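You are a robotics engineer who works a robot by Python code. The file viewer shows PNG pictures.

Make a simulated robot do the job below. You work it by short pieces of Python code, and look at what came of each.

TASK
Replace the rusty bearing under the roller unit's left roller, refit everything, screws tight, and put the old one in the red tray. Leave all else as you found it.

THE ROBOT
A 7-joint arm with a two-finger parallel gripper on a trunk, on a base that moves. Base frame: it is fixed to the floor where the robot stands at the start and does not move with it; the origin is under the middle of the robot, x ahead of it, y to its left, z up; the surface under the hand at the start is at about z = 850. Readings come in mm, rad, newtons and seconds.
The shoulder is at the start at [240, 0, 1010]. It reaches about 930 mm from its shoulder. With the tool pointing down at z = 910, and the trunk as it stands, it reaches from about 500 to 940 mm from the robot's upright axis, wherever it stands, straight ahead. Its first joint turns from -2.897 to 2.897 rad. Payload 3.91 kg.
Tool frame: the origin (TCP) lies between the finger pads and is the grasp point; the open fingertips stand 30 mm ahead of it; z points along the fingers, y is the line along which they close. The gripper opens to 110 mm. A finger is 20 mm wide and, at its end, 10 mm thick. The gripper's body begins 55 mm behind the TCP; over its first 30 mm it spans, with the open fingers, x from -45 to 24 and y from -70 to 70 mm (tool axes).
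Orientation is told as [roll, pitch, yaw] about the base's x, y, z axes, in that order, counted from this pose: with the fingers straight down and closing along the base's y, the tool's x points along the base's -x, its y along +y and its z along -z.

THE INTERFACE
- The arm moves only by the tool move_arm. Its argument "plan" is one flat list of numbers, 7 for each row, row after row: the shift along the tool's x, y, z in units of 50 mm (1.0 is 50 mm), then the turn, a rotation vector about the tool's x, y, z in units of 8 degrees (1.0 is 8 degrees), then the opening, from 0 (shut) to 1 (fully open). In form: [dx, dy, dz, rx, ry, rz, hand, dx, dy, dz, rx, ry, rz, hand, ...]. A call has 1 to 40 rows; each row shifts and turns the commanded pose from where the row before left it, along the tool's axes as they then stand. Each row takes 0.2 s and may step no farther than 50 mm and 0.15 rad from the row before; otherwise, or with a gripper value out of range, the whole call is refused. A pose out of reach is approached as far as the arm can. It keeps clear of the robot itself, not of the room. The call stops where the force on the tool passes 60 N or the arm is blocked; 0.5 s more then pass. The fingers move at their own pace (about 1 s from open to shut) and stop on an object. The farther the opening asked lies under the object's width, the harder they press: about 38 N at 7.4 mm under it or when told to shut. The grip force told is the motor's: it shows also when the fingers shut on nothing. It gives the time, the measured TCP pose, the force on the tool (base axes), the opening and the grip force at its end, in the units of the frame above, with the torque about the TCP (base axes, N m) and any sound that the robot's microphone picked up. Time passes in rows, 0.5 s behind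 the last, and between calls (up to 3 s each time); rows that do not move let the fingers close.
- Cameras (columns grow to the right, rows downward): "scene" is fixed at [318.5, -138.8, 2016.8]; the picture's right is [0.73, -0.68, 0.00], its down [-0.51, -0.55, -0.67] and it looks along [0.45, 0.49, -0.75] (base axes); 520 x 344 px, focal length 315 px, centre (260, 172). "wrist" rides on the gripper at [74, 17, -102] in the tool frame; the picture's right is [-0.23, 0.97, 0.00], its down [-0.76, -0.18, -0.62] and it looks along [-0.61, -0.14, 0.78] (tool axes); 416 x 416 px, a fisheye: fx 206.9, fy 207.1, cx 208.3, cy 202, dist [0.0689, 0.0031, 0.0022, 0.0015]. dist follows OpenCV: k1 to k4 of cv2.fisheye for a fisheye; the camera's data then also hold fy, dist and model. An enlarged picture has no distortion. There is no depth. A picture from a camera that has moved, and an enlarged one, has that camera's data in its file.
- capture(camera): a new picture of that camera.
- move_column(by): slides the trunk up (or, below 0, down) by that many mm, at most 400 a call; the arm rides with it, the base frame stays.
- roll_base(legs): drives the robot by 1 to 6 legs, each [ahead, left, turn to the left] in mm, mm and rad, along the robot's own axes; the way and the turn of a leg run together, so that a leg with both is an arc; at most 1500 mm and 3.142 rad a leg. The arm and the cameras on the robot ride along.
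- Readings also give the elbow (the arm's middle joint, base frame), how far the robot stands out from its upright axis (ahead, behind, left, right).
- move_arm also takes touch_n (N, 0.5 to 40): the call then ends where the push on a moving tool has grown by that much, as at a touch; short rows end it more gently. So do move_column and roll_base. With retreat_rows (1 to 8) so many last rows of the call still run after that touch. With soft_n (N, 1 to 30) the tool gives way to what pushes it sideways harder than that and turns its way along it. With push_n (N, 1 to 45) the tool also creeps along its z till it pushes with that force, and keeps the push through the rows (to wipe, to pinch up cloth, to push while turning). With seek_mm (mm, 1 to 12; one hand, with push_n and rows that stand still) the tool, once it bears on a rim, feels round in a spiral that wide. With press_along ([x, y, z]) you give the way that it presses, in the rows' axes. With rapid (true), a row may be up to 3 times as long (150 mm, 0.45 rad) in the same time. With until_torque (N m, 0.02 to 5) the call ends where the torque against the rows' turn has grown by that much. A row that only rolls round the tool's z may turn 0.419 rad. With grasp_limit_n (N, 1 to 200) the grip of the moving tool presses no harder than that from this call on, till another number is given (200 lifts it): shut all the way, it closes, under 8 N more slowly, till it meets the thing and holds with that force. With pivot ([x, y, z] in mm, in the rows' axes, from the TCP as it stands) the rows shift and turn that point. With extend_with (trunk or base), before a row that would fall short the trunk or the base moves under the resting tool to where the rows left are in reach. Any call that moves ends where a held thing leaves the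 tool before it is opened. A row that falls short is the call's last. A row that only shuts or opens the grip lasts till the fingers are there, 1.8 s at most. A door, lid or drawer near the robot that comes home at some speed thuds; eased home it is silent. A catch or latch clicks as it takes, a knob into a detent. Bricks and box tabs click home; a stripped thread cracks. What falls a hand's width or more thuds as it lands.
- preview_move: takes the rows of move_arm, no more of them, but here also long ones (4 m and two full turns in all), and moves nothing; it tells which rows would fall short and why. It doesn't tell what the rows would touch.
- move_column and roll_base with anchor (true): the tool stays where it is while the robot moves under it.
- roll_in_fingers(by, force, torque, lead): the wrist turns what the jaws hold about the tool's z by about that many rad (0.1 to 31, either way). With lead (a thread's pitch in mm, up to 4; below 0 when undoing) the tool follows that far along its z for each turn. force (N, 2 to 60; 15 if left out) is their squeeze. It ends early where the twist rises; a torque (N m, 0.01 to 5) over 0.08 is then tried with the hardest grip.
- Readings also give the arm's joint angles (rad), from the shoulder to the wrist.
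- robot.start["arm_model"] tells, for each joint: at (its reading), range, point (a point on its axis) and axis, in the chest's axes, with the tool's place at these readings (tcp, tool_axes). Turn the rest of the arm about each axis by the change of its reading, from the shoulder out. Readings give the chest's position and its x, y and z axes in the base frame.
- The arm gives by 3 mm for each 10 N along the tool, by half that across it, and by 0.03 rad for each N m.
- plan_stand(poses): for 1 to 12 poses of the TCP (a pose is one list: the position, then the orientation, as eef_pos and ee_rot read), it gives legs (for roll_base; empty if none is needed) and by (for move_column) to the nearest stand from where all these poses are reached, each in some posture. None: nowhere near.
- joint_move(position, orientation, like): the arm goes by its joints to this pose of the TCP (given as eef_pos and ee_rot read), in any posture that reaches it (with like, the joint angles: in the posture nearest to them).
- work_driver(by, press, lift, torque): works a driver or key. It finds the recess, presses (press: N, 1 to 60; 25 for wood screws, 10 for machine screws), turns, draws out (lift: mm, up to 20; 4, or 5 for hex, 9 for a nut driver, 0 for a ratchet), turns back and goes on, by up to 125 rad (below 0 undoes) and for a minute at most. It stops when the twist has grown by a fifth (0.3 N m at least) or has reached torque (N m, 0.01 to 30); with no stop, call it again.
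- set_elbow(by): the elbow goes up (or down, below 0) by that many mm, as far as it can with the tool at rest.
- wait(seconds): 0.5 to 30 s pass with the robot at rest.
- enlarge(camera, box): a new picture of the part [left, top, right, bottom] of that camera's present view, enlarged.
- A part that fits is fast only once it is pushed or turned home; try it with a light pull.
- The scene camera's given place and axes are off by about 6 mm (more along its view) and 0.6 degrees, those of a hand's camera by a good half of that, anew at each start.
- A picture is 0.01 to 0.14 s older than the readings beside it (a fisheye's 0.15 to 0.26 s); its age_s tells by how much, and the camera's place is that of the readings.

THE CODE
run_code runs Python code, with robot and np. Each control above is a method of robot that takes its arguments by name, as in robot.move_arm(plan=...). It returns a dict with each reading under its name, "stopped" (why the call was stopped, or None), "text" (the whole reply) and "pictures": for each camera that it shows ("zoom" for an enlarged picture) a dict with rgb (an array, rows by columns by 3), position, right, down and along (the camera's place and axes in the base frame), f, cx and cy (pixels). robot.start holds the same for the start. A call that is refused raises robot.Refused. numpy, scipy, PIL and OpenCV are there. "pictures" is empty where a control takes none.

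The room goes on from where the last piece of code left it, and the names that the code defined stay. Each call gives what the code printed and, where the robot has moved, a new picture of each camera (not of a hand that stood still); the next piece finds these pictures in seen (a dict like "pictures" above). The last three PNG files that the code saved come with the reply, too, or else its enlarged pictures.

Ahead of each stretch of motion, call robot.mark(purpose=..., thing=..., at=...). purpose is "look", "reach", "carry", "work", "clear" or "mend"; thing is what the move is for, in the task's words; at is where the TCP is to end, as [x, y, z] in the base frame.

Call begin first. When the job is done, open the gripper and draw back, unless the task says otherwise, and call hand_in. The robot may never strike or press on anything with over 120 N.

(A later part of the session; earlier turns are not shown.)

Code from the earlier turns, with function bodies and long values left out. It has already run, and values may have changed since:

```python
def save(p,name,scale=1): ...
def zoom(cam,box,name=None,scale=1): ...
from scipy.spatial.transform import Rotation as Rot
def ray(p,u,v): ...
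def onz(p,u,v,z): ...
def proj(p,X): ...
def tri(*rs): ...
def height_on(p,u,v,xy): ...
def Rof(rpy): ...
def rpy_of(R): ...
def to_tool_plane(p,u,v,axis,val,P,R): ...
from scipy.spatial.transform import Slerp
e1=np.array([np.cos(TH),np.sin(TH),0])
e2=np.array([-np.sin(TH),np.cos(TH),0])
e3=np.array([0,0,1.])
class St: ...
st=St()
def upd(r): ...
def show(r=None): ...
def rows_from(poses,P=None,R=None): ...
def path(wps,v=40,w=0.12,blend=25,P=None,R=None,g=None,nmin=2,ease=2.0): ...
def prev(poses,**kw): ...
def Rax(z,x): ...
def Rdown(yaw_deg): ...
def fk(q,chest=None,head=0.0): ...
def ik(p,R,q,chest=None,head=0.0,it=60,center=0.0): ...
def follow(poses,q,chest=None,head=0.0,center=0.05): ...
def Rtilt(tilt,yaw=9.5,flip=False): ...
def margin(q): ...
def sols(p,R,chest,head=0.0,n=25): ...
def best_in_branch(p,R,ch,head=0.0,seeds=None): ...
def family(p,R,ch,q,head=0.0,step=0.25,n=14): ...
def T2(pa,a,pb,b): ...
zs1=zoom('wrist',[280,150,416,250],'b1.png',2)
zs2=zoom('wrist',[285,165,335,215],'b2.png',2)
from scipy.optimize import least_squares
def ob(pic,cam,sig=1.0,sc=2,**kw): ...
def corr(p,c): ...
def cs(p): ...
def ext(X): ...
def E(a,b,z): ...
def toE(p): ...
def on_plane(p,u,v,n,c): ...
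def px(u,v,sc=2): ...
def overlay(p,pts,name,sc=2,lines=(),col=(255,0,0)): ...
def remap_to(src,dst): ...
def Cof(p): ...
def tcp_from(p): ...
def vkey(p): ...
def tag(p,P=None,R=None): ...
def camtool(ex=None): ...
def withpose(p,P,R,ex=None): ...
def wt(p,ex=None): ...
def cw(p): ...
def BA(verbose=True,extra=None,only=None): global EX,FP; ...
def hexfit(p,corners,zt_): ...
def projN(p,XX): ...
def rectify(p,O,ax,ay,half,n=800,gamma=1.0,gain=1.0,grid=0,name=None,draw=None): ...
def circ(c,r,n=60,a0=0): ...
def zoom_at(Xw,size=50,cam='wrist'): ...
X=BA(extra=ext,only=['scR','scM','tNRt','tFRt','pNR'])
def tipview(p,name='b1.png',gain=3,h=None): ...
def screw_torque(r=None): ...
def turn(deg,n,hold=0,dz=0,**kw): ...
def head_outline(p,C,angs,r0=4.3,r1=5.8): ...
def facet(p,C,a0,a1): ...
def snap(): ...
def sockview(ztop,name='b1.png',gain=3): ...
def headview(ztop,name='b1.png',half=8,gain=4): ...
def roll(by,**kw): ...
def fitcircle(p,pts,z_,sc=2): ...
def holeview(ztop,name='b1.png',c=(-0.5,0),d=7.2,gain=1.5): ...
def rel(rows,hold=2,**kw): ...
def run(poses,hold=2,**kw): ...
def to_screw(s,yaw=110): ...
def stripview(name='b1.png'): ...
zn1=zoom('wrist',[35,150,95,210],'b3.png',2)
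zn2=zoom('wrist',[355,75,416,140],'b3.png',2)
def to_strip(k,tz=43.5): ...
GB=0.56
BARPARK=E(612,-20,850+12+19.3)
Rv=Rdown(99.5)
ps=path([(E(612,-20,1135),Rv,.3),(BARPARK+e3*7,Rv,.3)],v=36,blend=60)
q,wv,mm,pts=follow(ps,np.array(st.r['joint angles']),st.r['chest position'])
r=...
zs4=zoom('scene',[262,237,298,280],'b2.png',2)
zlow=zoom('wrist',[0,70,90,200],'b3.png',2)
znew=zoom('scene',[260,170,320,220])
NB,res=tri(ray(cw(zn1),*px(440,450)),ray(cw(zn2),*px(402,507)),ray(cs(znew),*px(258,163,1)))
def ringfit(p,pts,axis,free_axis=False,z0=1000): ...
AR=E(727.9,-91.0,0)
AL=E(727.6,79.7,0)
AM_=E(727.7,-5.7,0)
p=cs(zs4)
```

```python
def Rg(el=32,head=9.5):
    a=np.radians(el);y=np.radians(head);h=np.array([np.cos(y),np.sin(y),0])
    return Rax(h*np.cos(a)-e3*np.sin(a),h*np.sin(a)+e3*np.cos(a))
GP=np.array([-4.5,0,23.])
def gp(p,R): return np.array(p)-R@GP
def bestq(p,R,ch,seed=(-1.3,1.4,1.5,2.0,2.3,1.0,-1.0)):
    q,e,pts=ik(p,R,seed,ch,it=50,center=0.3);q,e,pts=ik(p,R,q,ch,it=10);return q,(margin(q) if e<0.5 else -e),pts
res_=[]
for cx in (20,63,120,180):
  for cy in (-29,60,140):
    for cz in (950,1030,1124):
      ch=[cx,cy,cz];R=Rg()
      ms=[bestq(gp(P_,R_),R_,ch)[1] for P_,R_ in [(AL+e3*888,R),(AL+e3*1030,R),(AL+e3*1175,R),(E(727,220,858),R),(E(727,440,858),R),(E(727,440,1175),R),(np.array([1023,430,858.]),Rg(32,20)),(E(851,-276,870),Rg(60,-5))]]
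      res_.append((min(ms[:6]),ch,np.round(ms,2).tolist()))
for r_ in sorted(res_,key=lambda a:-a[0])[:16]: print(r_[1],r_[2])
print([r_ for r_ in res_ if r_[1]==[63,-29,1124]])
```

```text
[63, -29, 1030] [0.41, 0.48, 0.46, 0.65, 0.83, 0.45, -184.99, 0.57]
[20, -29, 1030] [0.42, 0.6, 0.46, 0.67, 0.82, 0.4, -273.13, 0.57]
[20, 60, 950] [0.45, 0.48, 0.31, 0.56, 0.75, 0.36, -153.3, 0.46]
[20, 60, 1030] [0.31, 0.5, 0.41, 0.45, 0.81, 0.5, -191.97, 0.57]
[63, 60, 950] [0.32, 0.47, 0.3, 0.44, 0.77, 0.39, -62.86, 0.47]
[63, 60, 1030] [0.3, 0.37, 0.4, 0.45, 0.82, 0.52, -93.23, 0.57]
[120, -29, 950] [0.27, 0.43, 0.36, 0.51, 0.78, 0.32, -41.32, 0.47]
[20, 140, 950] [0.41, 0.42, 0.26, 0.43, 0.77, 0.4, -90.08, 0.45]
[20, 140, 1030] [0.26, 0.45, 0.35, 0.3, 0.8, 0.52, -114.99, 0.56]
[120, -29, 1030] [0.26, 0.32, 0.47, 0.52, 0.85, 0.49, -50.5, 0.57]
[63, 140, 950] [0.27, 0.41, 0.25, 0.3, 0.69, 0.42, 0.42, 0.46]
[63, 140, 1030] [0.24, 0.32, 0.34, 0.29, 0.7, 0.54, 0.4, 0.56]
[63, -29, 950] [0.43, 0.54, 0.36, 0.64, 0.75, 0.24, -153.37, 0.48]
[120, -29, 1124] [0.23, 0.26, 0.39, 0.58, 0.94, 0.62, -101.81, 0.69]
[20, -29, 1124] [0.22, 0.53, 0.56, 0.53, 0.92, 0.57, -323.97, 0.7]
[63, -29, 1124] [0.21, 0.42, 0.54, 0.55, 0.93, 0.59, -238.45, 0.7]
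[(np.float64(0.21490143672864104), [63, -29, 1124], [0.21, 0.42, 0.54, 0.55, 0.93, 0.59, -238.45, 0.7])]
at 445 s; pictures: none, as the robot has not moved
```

```python
RG=Rg(32,9.5)
robot.mark(purpose='clear',thing='top bar',at=[float(x) for x in st.P+e3*25])
r=rel([(0,0,0,0,0,0,GB)]*3+[(0,0,-6,0,0,0,GB),(0,0,-18,0,0,0,GB)],hold=0)
GS=0.36
pre=gp(AL+e3*(1078.6+20),RG)
Rm=Slerp([0,1],Rot.from_matrix([st.R,RG]))
ps=path([(E(615,10,1010),Rm([0.3]).as_matrix()[0],GS),(E(645,65,1125),Rm([0.85]).as_matrix()[0],GS),(pre,RG,GS)],v=36,w=0.135,blend=50)
print(len(ps));prev(ps)
q,wv,mm,pts=follow(ps,np.array(st.r['joint angles']),st.r['chest position']);print(q,wv,mm,pts[3],pts[5])
HANDPTS=np.array([[x,y,z] for x in(-45,24) for y in(-70,0,70) for z in(-55,-85,-120)]+[[x,y,z] for x in(-10,10) for y in(-40,40) for z in(30,0)]+[[74+a,17+b,-102+c] for a in(-20,20) for b in (-20,20) for c in(-20,20)])
def clear(ps,axes=None,top=1086):
    out=[]
    for p,R,g in ps:
        Q=p+HANDPTS@R.T;m=1e9
        for A in (AL,AM_,AR):
            dh=np.linalg.norm(Q[:,:2]-A[:2],axis=1);m=min(m,np.hypot(np.maximum(dh-20,0),np.maximum(Q[:,2]-top,0)).min())
        out.append(int(m))
    return out
print(clear(ps))
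```

```text
stop: None | t 446.4 pos [605.6, 83.1, 904.8] rot [-0.006, 0.001, 1.73] F [-0.5, -0.1, -0.5] T [-0.01, 0.0, -0.01] w 61.9 ff 0.0 q [-1.23, 1.618, 1.642, 1.97, 1.557, 1.482, 0.672] elbow [316.5, 300.0, 1142.7]
16
every row is in reach
[-1.53  1.51  1.26  2.11  2.16  1.12 -0.82] 0.0004556847222475696 0.3905903689001189 [ 211.67  329.03 1113.83] [ 516.1   167.25 1223.23]
[37, 31, 29, 33, 43, 46, 49, 43, 35, 28, 24, 28, 27, 20, 19, 20]
at 446 s; pictures: scene, wrist
```

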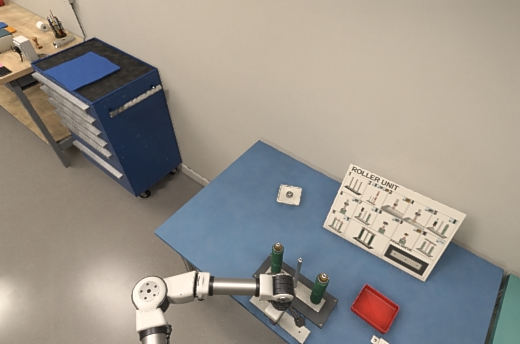

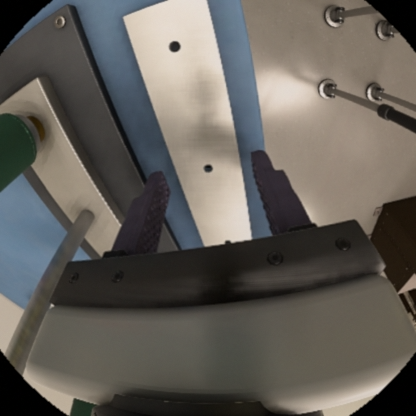

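```python
robot.mark(purpose='reach',thing='top spacer of the left roller',at=[float(x) for x in pre-e3*20])
r=run(ps);snap()
def topview(c,z,name='b1.png',half=25,circles=(),size=70,gain=1.3,gamma=0.8,grid=5):
    C=np.array([c[0],c[1],z]);p=zoom_at(C,size)
    rectify(cw(p),C,-e2,e1,half,gain=gain,gamma=gamma,grid=grid,name=name,draw=[circ((0,0),d/2) for d in circles]);return p
p=topview(AL,1081,circles=(14,22));z=zoom('wrist',[130,90,290,250],'b2.png',2);print(toE(st.P+st.R@GP))
```

```text
stop: None | t 450.1 pos [688.9, 195.5, 1114.6] rot [-0.004, 1.012, -2.974] F [0.5, -0.5, 0.6] T [0.0, 0.03, -0.04] w 40.1 ff 0.1 q [-1.524, 1.508, 1.262, 2.114, 2.173, 1.127, -0.826] elbow [214.5, 327.5, 1114.1]
[ 728.34   80.13 1098.75]
at 450 s; pictures: scene, wrist, b1.png, b2.png
```

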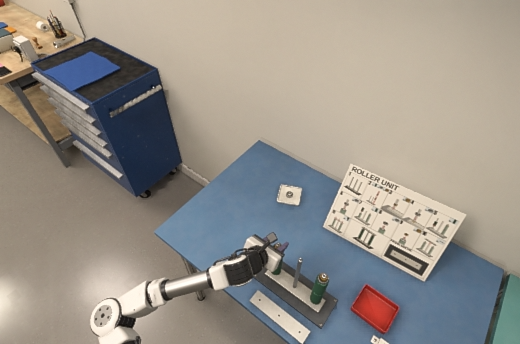

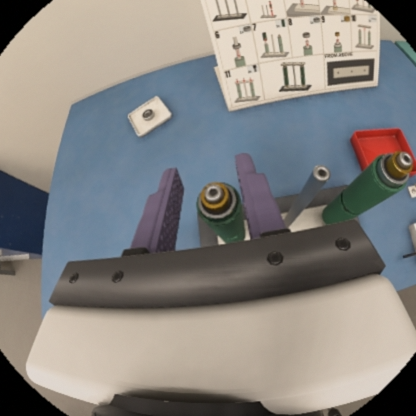

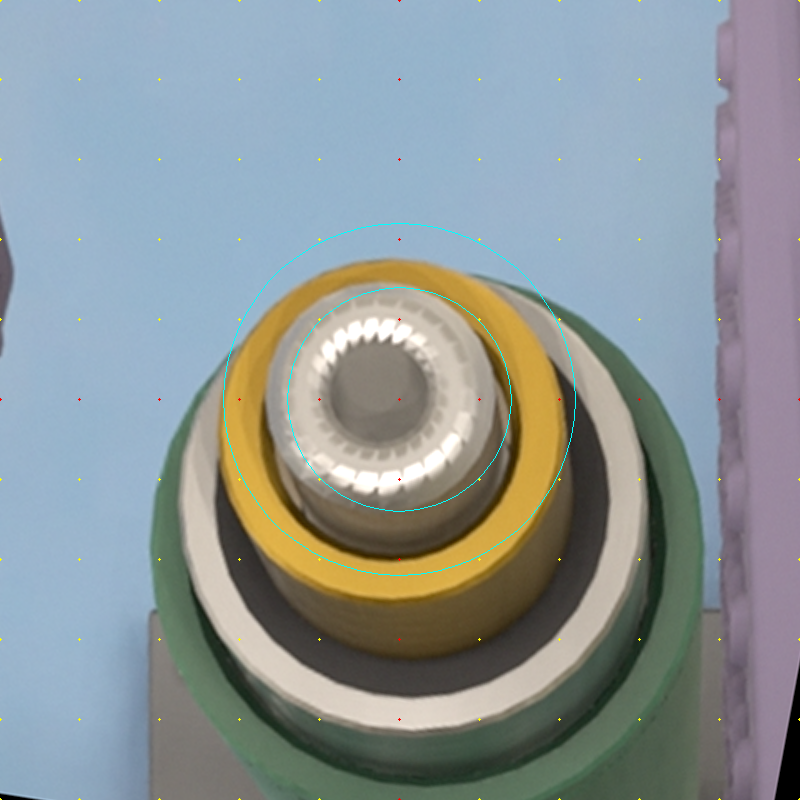

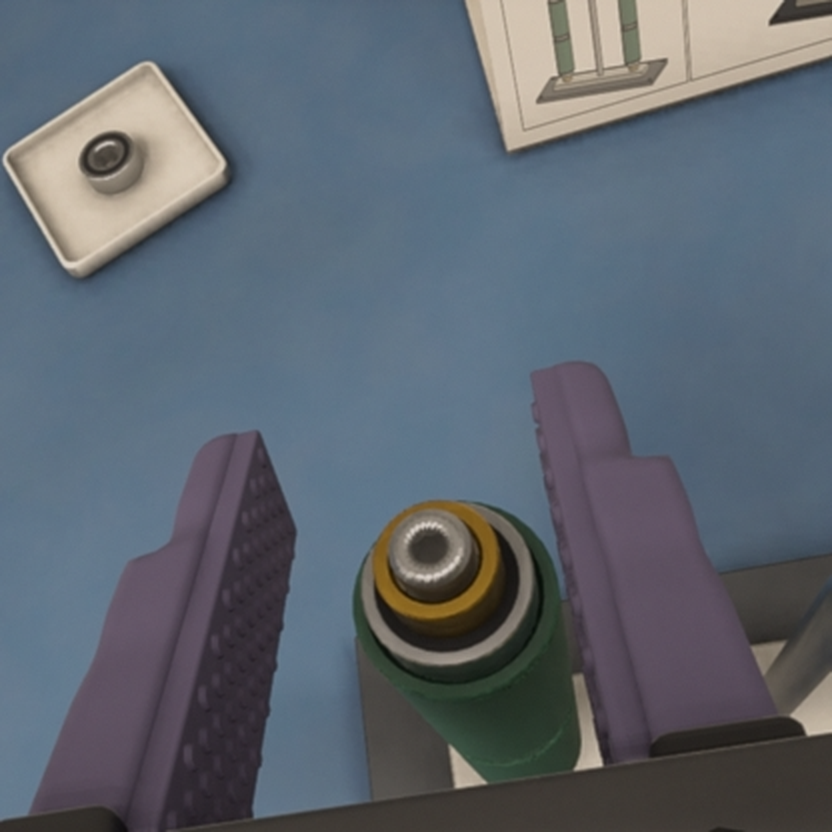

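```python
def gpt(): return st.P+st.R@GP
def wrel(ds,g,hold=2,**kw):
    """world steps (de1,de2,dz) at a fixed orientation; g scalar or list"""
    gs=g if isinstance(g,(list,tuple)) else [g]*len(ds)
    return rel([tuple(st.R.T@E(*d))+(0,0,0,gg) for d,gg in zip(ds,gs)],hold=hold,**kw)
def prof(n):
    w=np.sin(np.pi*(np.arange(n)+0.6)/(n+0.4));return w/w.sum()
def wmove(d,g,n=None,v=12,hold=2,**kw):
    d=np.array(d,float);n=n or max(2,int(np.ceil(np.linalg.norm(d)/v*1.4)))
    return wrel([d*w for w in prof(n)],g,hold=hold,**kw)
AX0=AL+e1*-0.4+e2*0.3
d=toE(AX0+e3*1077.8-gpt());print(d)
r=wrel([d*w for w in prof(4)]+[(0,0,0)]*2,[GS,.32,.29,.27,0,0],hold=5,grasp_limit_n=18);snap();print(toE(gpt()),r.get('mean force'))
z=zoom('wrist',[150,110,270,230],'b2.png',2)
```

```text
[ -1.14  -0.13 -20.95]
stop: None | t 453.6 pos [688.6, 194.7, 1093.9] rot [-0.004, 1.012, -2.974] F [0.1, -0.4, 0.0] T [-0.02, 0.0, 0.0] w 21.3 ff 18.0 q [-1.532, 1.473, 1.3, 2.129, 2.224, 1.114, -0.833] elbow [210.2, 330.0, 1100.6]
[ 728.58   79.68 1078.28] [0.14, 0.1, -0.09]
at 454 s; pictures: scene, wrist, b2.png
```

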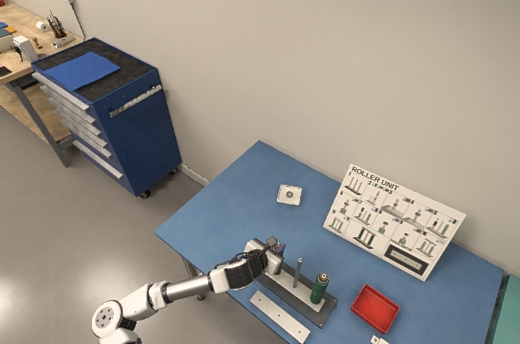

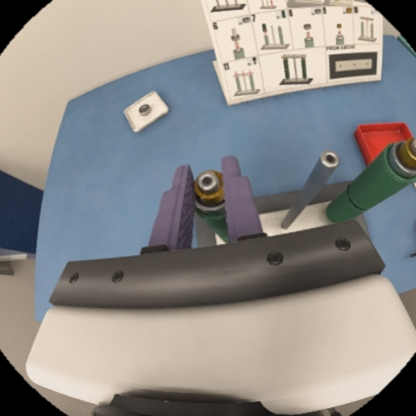

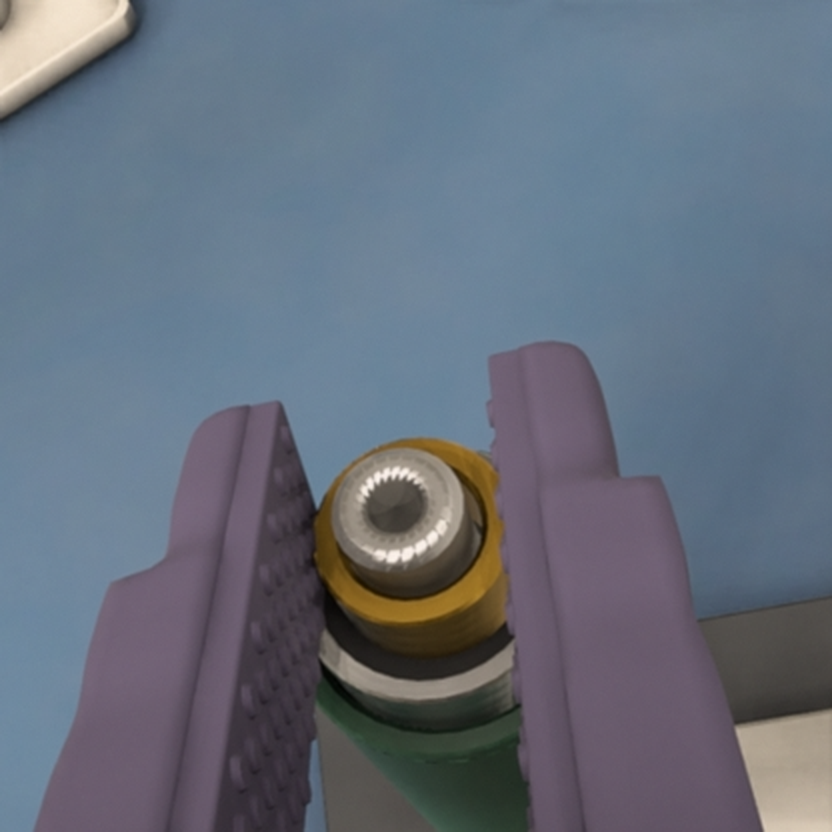

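```python
PARK={'spacer':E(700,205,0),'topb':E(700,262,0),'midb':E(700,322,0),'rollU':E(700,390,0),'rollL':E(700,460,0)}
PLACED={}
def carry_to_park(name,base,g=0,vlift=14):
    G0=gpt();off=G0[2]-base
    zt=1085+10+off
    top=np.array([G0[0],G0[1],zt]);tgt=PARK[name]+e3*(850+off)
    robot.mark(purpose='carry',thing=name_txt[name]+' to the table',at=[float(x) for x in gp(tgt,RG)])
    R=st.R.copy()
    lift=path([(gp(top,R),R,g)],v=vlift,ease=1.5)
    mid=np.array([*(0.35*G0[:2]+0.65*tgt[:2]),zt+2]) if toE(tgt)[1]<260 else E(715,200,zt+2)
    ps=path([(gp(mid,RG),RG,g),(gp(tgt+e3*70,RG),RG,g),(gp(tgt+e3*6,RG),RG,g)],P=lift[-1][0],R=R,v=36,blend=45,ease=1.8)
    return lift,ps,off
name_txt={'spacer':'top spacer','topb':'top bearing','midb':'middle bearing','rollU':'upper roller','rollL':'lower roller'}
lift,ps,off=carry_to_park('spacer',1067.5,vlift=9)
print(len(lift),len(ps),clear(ps),[np.round(toE(p+R@GP)[1:]).tolist() for p,R,g in ps]);r=prev(lift+ps)
```

```text
5 12 [15, 12, 10, 24, 34, 42, 50, 59, 65, 66, 66, 66] [[89.0, 1106.0], [112.0, 1107.0], [141.0, 1104.0], [162.0, 1087.0], [174.0, 1058.0], [182.0, 1025.0], [190.0, 992.0], [198.0, 956.0], [204.0, 922.0], [205.0, 894.0], [205.0, 874.0], [205.0, 867.0]]
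every row is in reach
at 454 s; pictures: scene, wrist
```

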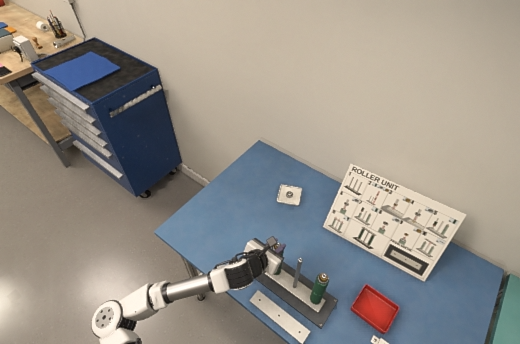

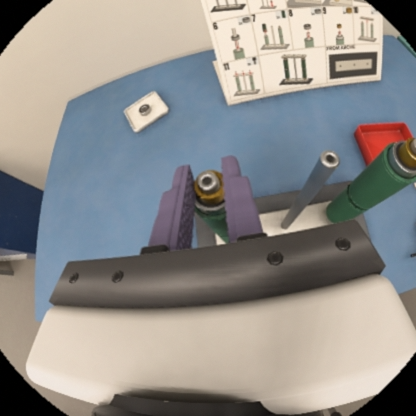

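```python
def set_down(name,g=0,extra=10,tn=2.5):
    r=wrel([(0,0,-extra/6)]*6,g,hold=1,touch_n=tn);snap();PLACED[name]=(st.P.copy(),st.R.copy());print('set at',toE(gpt()))
    return r
r=run(lift+ps,hold=0)
if not r['stopped']: r=set_down('spacer')
z=zoom('wrist',[150,110,270,230],'b2.png',2)
```

```text
stop: None | t 457.4 pos [638.2, 312.5, 882.8] rot [-0.006, 1.012, -2.976] F [0.5, 0.5, 0.5] T [0.03, 0.0, 0.0] w 21.3 ff 18.4 q [-1.857, 1.107, 1.632, 1.974, 2.374, 0.733, -0.412] elbow [107.2, 290.1, 961.3]
stop: stopped in row 7: the force on the tool changed by as much as was asked; the commanded pose now lies on the row's line, as far along as the tool got | t 459.2 pos [639.5, 314.7, 875.3] rot [-0.004, 1.012, -2.982] F [0.8, -0.5, 0.2] T [-0.02, 0.01, -0.01] w 21.3 ff 18.4 q [-1.859, 1.101, 1.642, 1.963, 2.367, 0.717, -0.394] elbow [109.2, 287.7, 960.2]
set at [699.   204.48 859.89]
at 459 s; pictures: scene, wrist, b2.png
```

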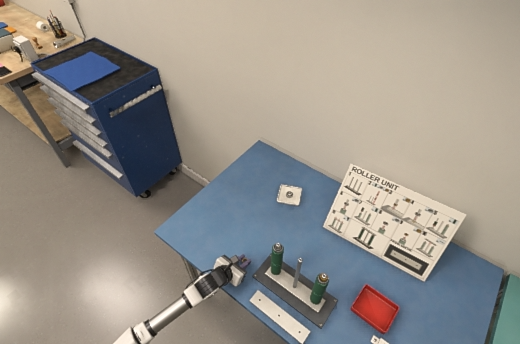

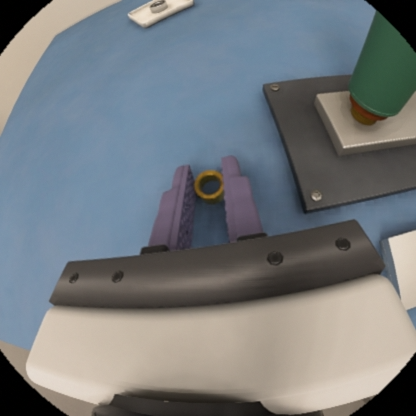

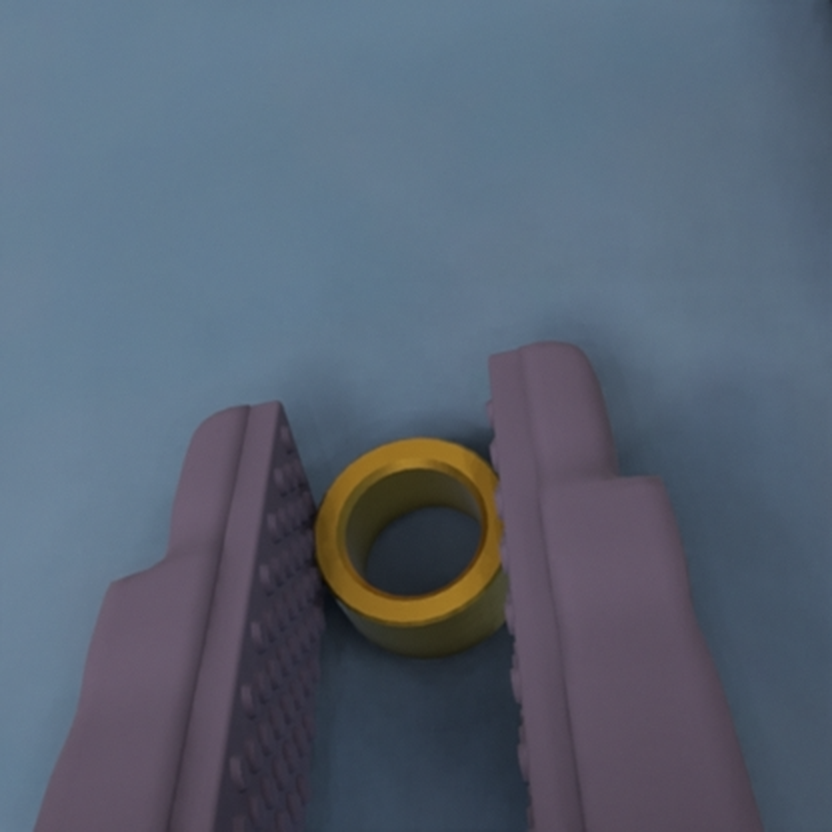

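```python
def release_and_return(name,gopen,gnext,zg,pre=16,thing=''):
    G0=gpt();R=st.R.copy()
    robot.mark(purpose='clear',thing=name_txt.get(name,name),at=[float(x) for x in st.P+e3*30])
    hz=75 if 'roll' in name else 25
    a=[(st.P,R,gopen)]*3+path([(st.P+e3*hz,R,gopen)],g=gopen,v=22,ease=1)[:]
    r=run(a,hold=0)
    tgt=AX0+e3*(zg+pre)
    robot.mark(purpose='reach',thing=thing,at=[float(x) for x in gp(AX0+e3*zg,RG)])
    return tgt
GB_=0.44
tgt=release_and_return('spacer',0.33,GB_,1067.8,thing='top bearing of the left roller')
ps=path([(gp(E(705,165,1060),RG),RG,GB_),(gp(E(722,120,1108),RG),RG,GB_),(gp(AX0+e3*1108,RG),RG,GB_),(gp(tgt,RG),RG,GB_)],v=36,blend=30)
print(clear(ps));r=run(ps);snap()
p=topview(AX0,1067.5,circles=(14,32));print(toE(gpt()))
```

```text
stop: None | t 461.3 pos [638.6, 314.4, 900.4] rot [-0.004, 1.012, -2.982] F [0.5, 0.4, -0.5] T [0.01, 0.03, -0.03] w 36.2 ff 0.1 q [-1.85, 1.134, 1.6, 1.988, 2.33, 0.754, -0.405] elbow [107.0, 294.9, 969.5]
[64, 58, 50, 42, 34, 22, 3, 11, 18, 19, 19]
stop: None | t 464.0 pos [687.1, 193.7, 1100.9] rot [-0.005, 1.011, -2.984] F [-0.9, -0.9, 0.0] T [0.01, -0.05, 0.0] w 48.2 ff 0.0 q [-1.525, 1.463, 1.267, 2.126, 2.199, 1.138, -0.803] elbow [213.5, 327.7, 1095.0]
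[ 726.76   77.98 1086.07]
at 464 s; pictures: scene, wrist, b1.png
```

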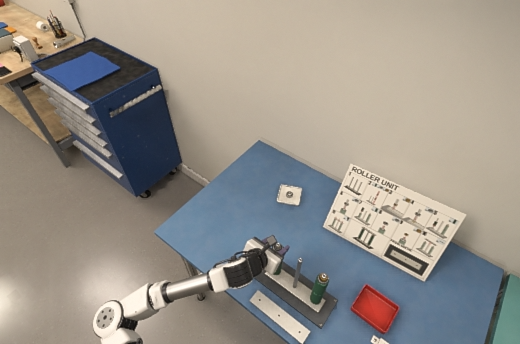

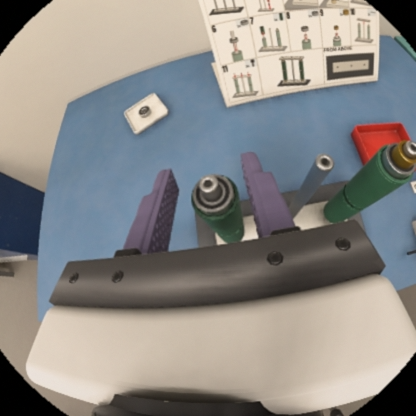

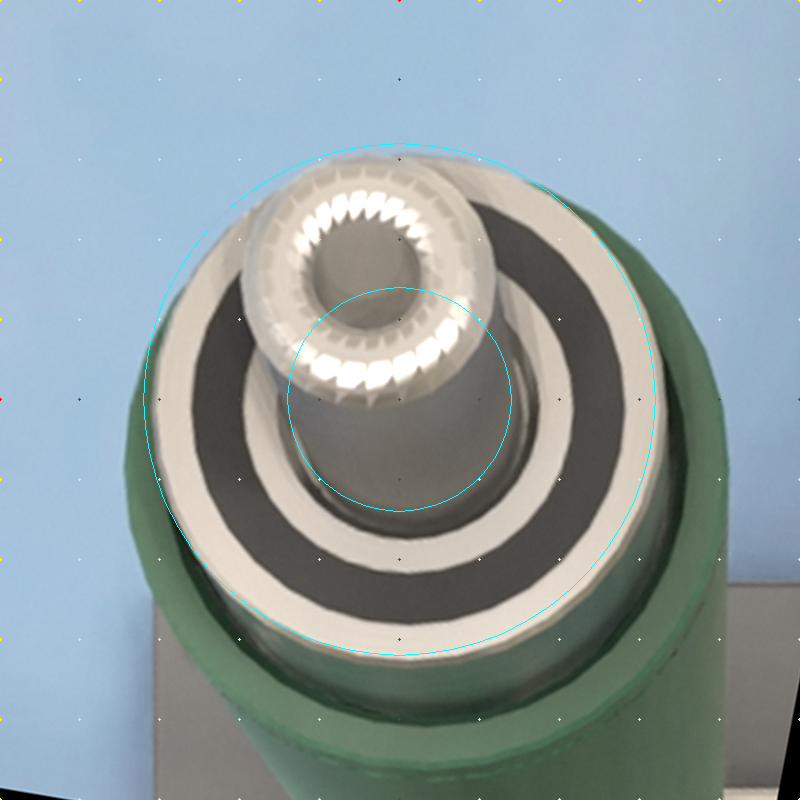

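```python
def pinch(c,zg,gs,limit=18,n=4):
    d=toE(np.array([c[0],c[1],zg])-gpt());print('d',d)
    r=wrel([d*w for w in prof(n)]+[(0,0,0)]*2,[gs[0]]*(n-2)+[gs[1]]*2+[0,0],hold=5,grasp_limit_n=limit);snap();print(toE(gpt()),r.get('mean force'))
    return r
r=pinch(AX0-e1*0.5-e2*0.5,1067.6,(GB_,.40));z=zoom('wrist',[150,110,270,230],'b2.png',2)
```

```text
d [ -0.06   1.52 -18.47]
stop: None | t 468.1 pos [686.8, 196.1, 1083.6] rot [-0.004, 1.017, -2.979] F [0.7, -0.5, 2.7] T [-0.09, -0.06, -0.01] w 31.1 ff 18.5 q [-1.536, 1.426, 1.302, 2.142, 2.255, 1.124, -0.813] elbow [209.8, 328.3, 1082.3]
[ 727.     80.48 1067.89] [0.06, -0.74, 2.9]
at 468 s; pictures: scene, wrist, b2.png
```

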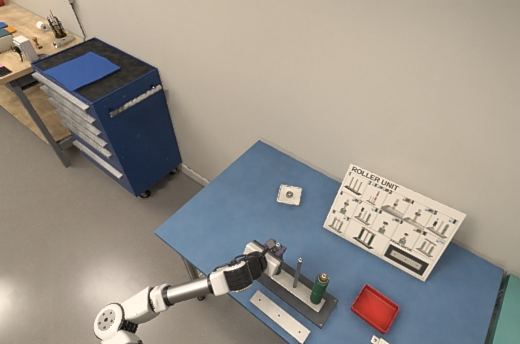

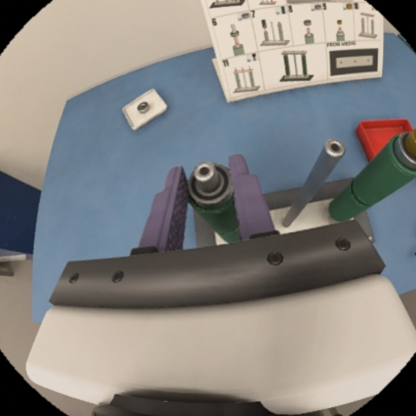

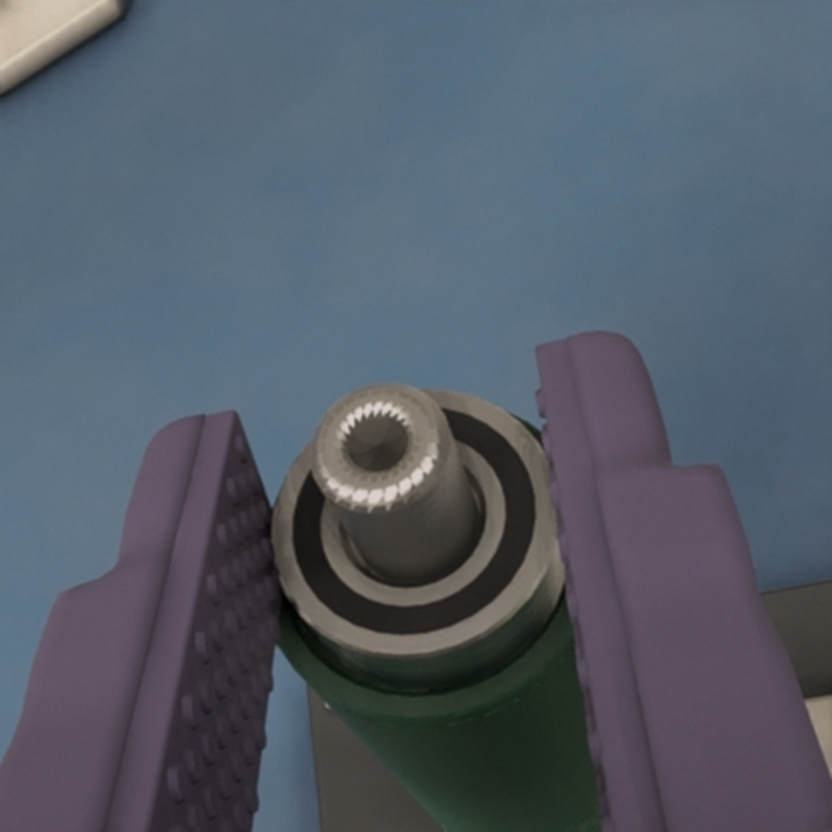

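```python
lift,ps,off=carry_to_park('topb',1055.5,vlift=10);print(clear(ps))
r=run(lift+ps,hold=0)
if not r['stopped']: r=set_down('topb')
z=zoom('wrist',[150,110,270,230],'b2.png',2);zs=zoom('scene',[262,237,298,280],'b1.png',2)
```

```text
[16, 13, 16, 42, 64, 77, 86, 96, 107, 115, 117, 117, 117]
stop: None | t 472.4 pos [629.9, 368.9, 881.7] rot [0.001, 1.008, -2.974] F [-0.6, 1.0, -0.8] T [-0.04, 0.02, 0.02] w 31.1 ff 18.9 q [-1.869, 1.096, 1.564, 1.84, 2.168, 0.698, -0.162] elbow [104.5, 289.1, 961.2]
stop: stopped in row 5: the force on the tool changed by as much as was asked; the commanded pose now lies on the row's line, as far along as the tool got | t 473.9 pos [629.5, 371.8, 877.1] rot [-0.001, 1.013, -2.978] F [0.9, 0.3, 0.1] T [0.01, -0.02, 0.01] w 31.1 ff 18.1 q [-1.873, 1.087, 1.569, 1.836, 2.175, 0.689, -0.157] elbow [101.9, 287.4, 956.6]
set at [699.52 262.47 862.47]
at 474 s; pictures: scene, wrist, b2.png, b1.png
```

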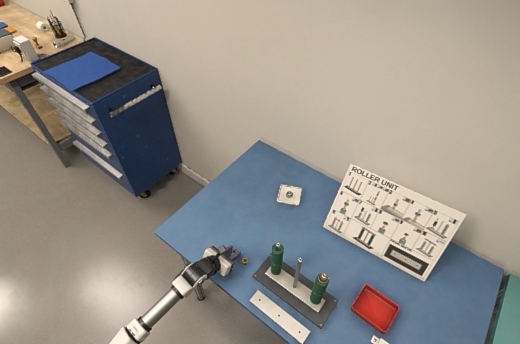

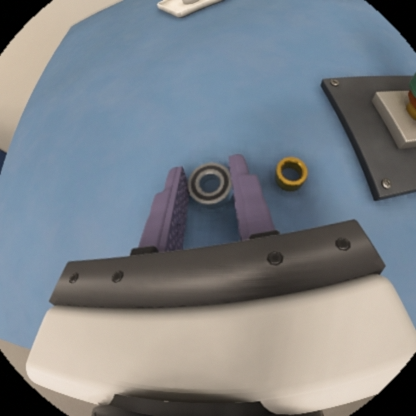

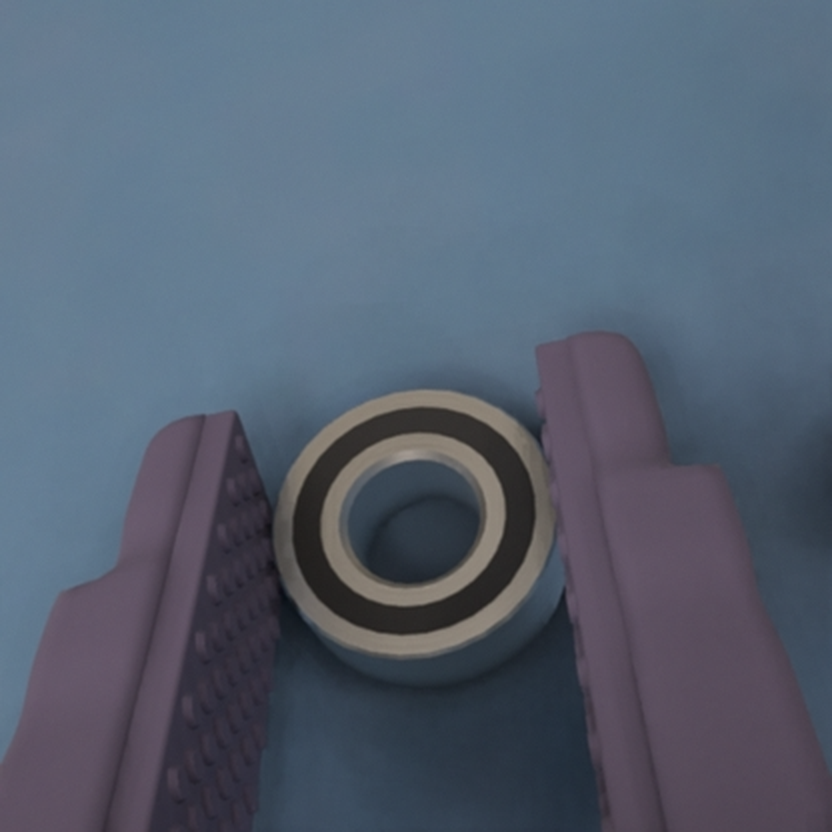

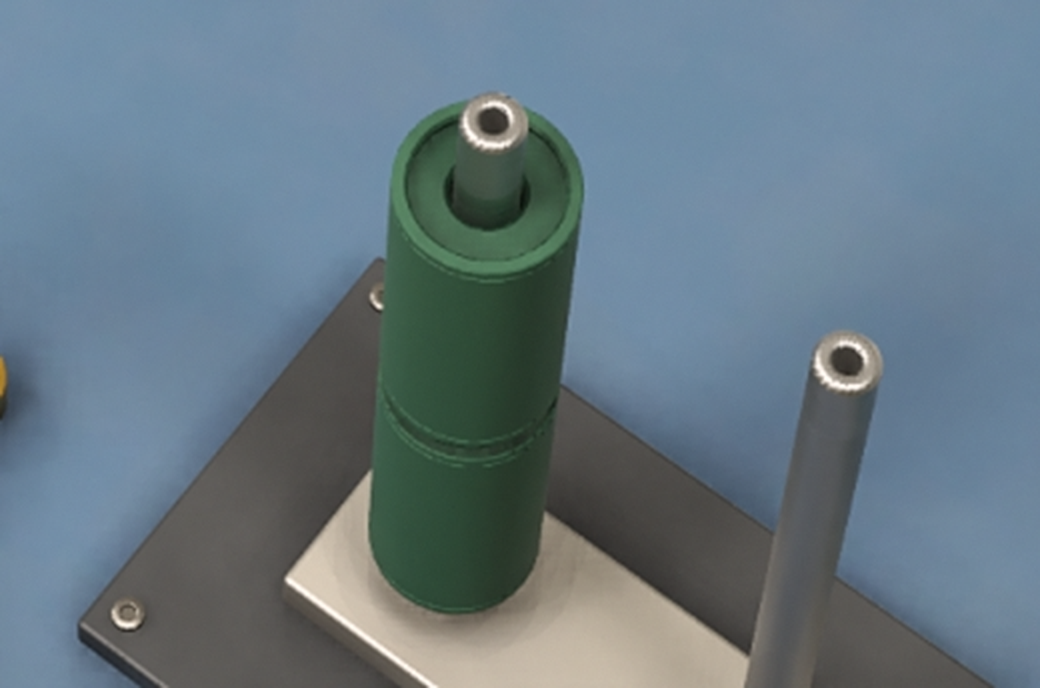

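```python
GR=0.52
AX0=AX0-e1*0.2-e2*0.3
def front_approach(zg,g,back=0):
    a=toE(AX0);Z=np.array([np.cos(np.radians(32)),0,-np.sin(np.radians(32))])
    end=np.array([a[0],a[1],zg])-Z*back
    w2=np.array([a[0],a[1],zg])-Z*62
    G0=toE(gpt())
    w1=np.array([675,min(G0[1]-40,190),max(w2[2]-45,G0[2]+20)])
    return path([(gp(E(*w1),RG),RG,g),(gp(E(*w2),RG),RG,g),(gp(E(*end),RG),RG,g)],v=34,blend=22,ease=2.5)
tgt=release_and_return('topb',0.42,GR,1034,thing='upper roller')
ps=front_approach(1034,GR);print(clear(ps,top=1060),[np.round(toE(p+R@GP)).tolist() for p,R,g in ps]);r=prev(ps)
```

```text
stop: None | t 475.7 pos [629.1, 369.6, 903.2] rot [-0.003, 1.013, -2.98] F [0.1, -0.3, -0.2] T [0.05, 0.04, 0.01] w 46.2 ff 0.1 q [-1.866, 1.117, 1.532, 1.861, 2.154, 0.726, -0.178] elbow [100.9, 290.4, 968.3]
[114, 110, 98, 84, 71, 57, 35, 20, 27, 28, 20, 20, 20] [[697.0, 257.0, 894.0], [695.0, 249.0, 909.0], [690.0, 236.0, 934.0], [685.0, 221.0, 963.0], [680.0, 205.0, 993.0], [676.0, 187.0, 1019.0], [675.0, 158.0, 1035.0], [675.0, 127.0, 1047.0], [675.0, 96.0, 1060.0], [688.0, 80.0, 1058.0], [709.0, 80.0, 1045.0], [722.0, 80.0, 1037.0], [727.0, 80.0, 1034.0]]
every row is in reach
at 476 s; pictures: scene, wrist
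```

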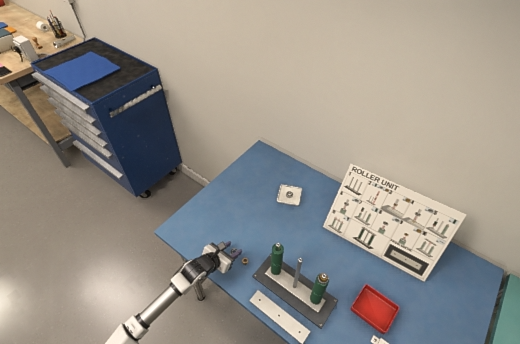

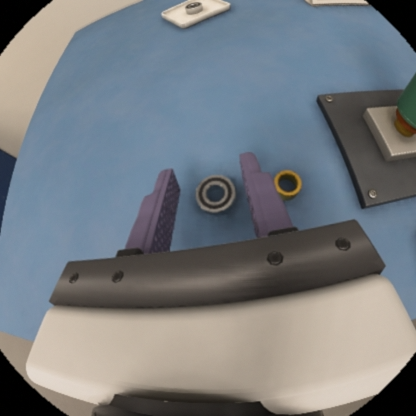

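```python
r=run(ps);snap();p=topview(AX0,1058.5,circles=(14,17,34,40),half=30,size=90);print(toE(gpt()))
```

```text
stop: None | t 478.7 pos [688.6, 196.5, 1047.9] rot [0.002, 1.009, -2.976] F [0.8, 0.7, -0.6] T [-0.01, -0.02, 0.0] w 57.1 ff 0.0 q [-1.536, 1.316, 1.333, 2.142, 2.332, 1.133, -0.763] elbow [209.6, 320.8, 1044.3]
[ 728.88   80.98 1033.01]
at 479 s; pictures: scene, wrist, b1.png
```

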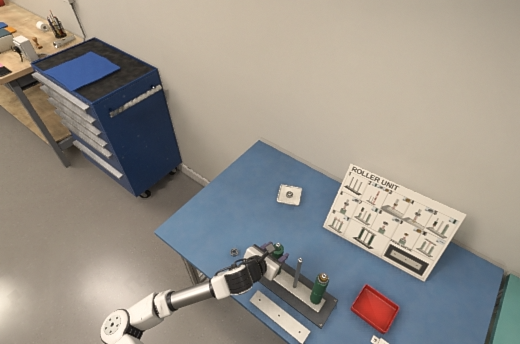

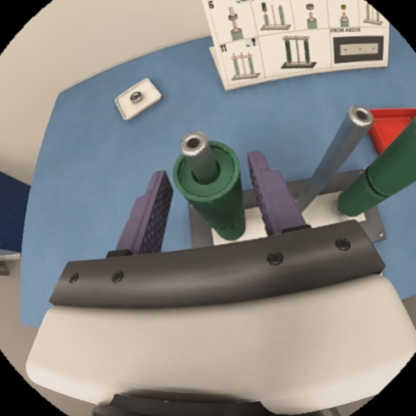

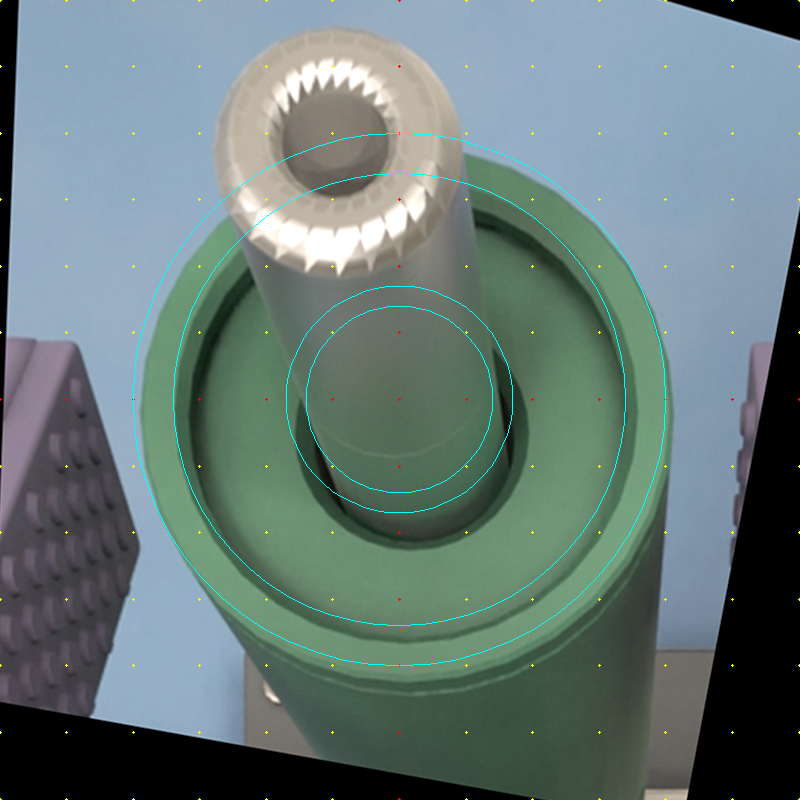

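```python
r=wrel([(-0.5,-0.9,0.3),(-0.5,-0.9,0.3),(0,0,0),(0,0,0)],[.46,.42,0,0],hold=5,grasp_limit_n=28);snap();print(toE(gpt()),r.get('mean force'))
lift,ps,off=carry_to_park('rollU',977.5,vlift=22)
r=run(lift,hold=2);snap();print(toE(gpt()),r.get('mean force'))
z=zoom('wrist',[140,110,290,260],'b2.png',2);zs=zoom('scene',[250,215,320,290],'b1.png',2)
```

```text
stop: None | t 481.2 pos [687.7, 195.7, 1050.0] rot [0.002, 1.009, -2.976] F [-0.4, -0.1, -0.5] T [-0.01, 0.02, 0.01] w 39.5 ff 25.5 q [-1.534, 1.316, 1.332, 2.147, 2.334, 1.138, -0.768] elbow [212.3, 323.7, 1044.2]
[ 727.57   79.16 1034.69] [-0.27, -0.08, 0.03]
stop: None | t 483.3 pos [688.1, 195.9, 1167.3] rot [0.002, 1.009, -2.976] F [-0.5, -0.5, -1.0] T [0.01, 0.04, 0.01] w 39.5 ff 24.7 q [-1.461, 1.499, 1.103, 2.059, 2.084, 1.253, -0.735] elbow [232.7, 323.7, 1117.0]
[ 728.25   80.06 1152.12] [0.16, 0.0, -1.45]
at 483 s; pictures: scene, wrist, b2.png, b1.png
```

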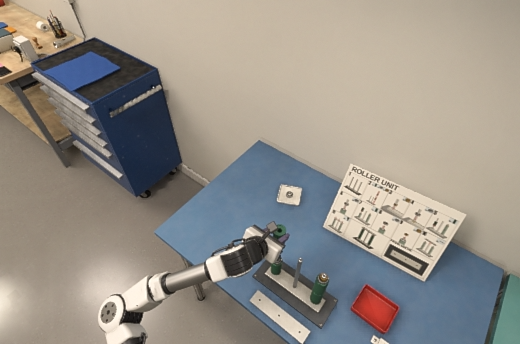

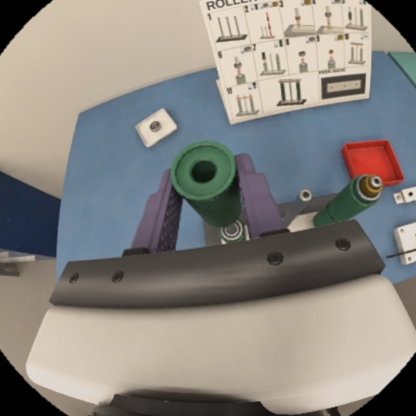

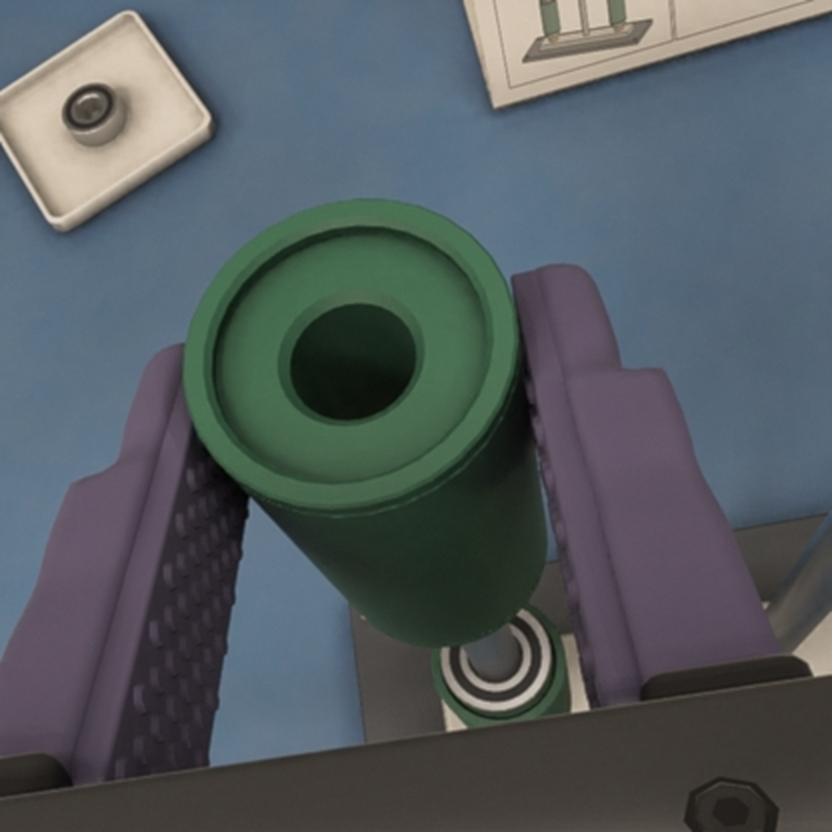

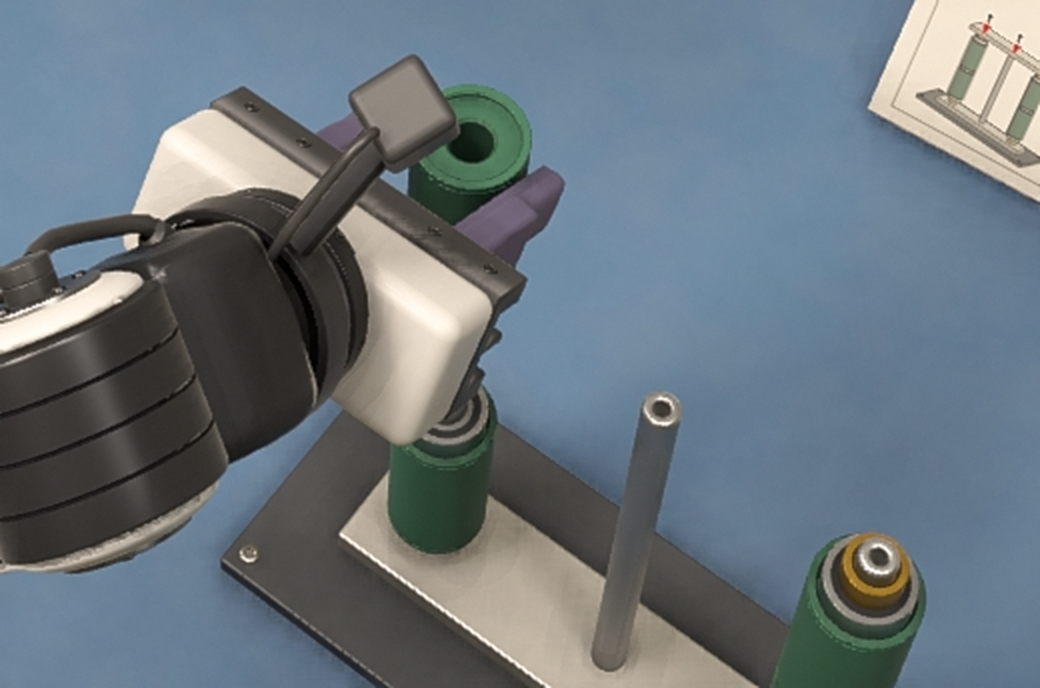

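```python
zrollref=z;ROLLREF=(st.P.copy(),st.R.copy())
pz=cw(z);c,d=fitcircle(pz,[(184,370),(215,268),(290,212),(375,198),(470,240),(520,340),(490,440),(420,490),(340,508),(240,475)],1058.5+117.4);print(toE(np.r_[c,0]),d)
fb=ringfit(pz,[(365,620),(405,641),(450,646),(495,630),(530,598),(545,560)],np.r_[c,0],z0=1095);print(fb)
if fb[0][0]>1089:
    ps=path([(gp(E(715,200,1153),RG),RG,0),(gp(PARK['rollU']+e3*(850+off+90),RG),RG,0),(gp(PARK['rollU']+e3*(850+off+7),RG),RG,0)],v=34,blend=45,ease=2)
    r=run(ps,hold=0)
    if not r['stopped']: r=set_down('rollU',extra=12,tn=3)
    z=zoom('wrist',[140,110,290,260],'b2.png',2)
```

```text
[727.07  80.07   0.  ] 40.543966070973326
(array([1098.14,   20.12]), 0.11)
stop: None | t 486.8 pos [609.3, 496.4, 928.9] rot [0.002, 1.009, -2.976] F [0.8, 0.3, -1.9] T [-0.01, 0.01, -0.01] w 39.5 ff 25.0 q [-1.775, 1.059, 1.223, 1.506, 1.822, 0.869, 0.346] elbow [131.3, 291.4, 956.9]
stop: stopped in row 6: the force on the tool changed by as much as was asked; the commanded pose now lies on the row's line, as far along as the tool got | t 488.6 pos [608.7, 495.8, 921.5] rot [0.002, 1.009, -2.976] F [-0.1, 0.2, 1.2] T [-0.01, -0.01, 0.0] w 39.5 ff 24.5 q [-1.775, 1.049, 1.229, 1.501, 1.826, 0.86, 0.356] elbow [130.4, 291.4, 959.7]
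set at [699.28 388.88 905.84]
at 489 s; pictures: scene, wrist, b2.png
```

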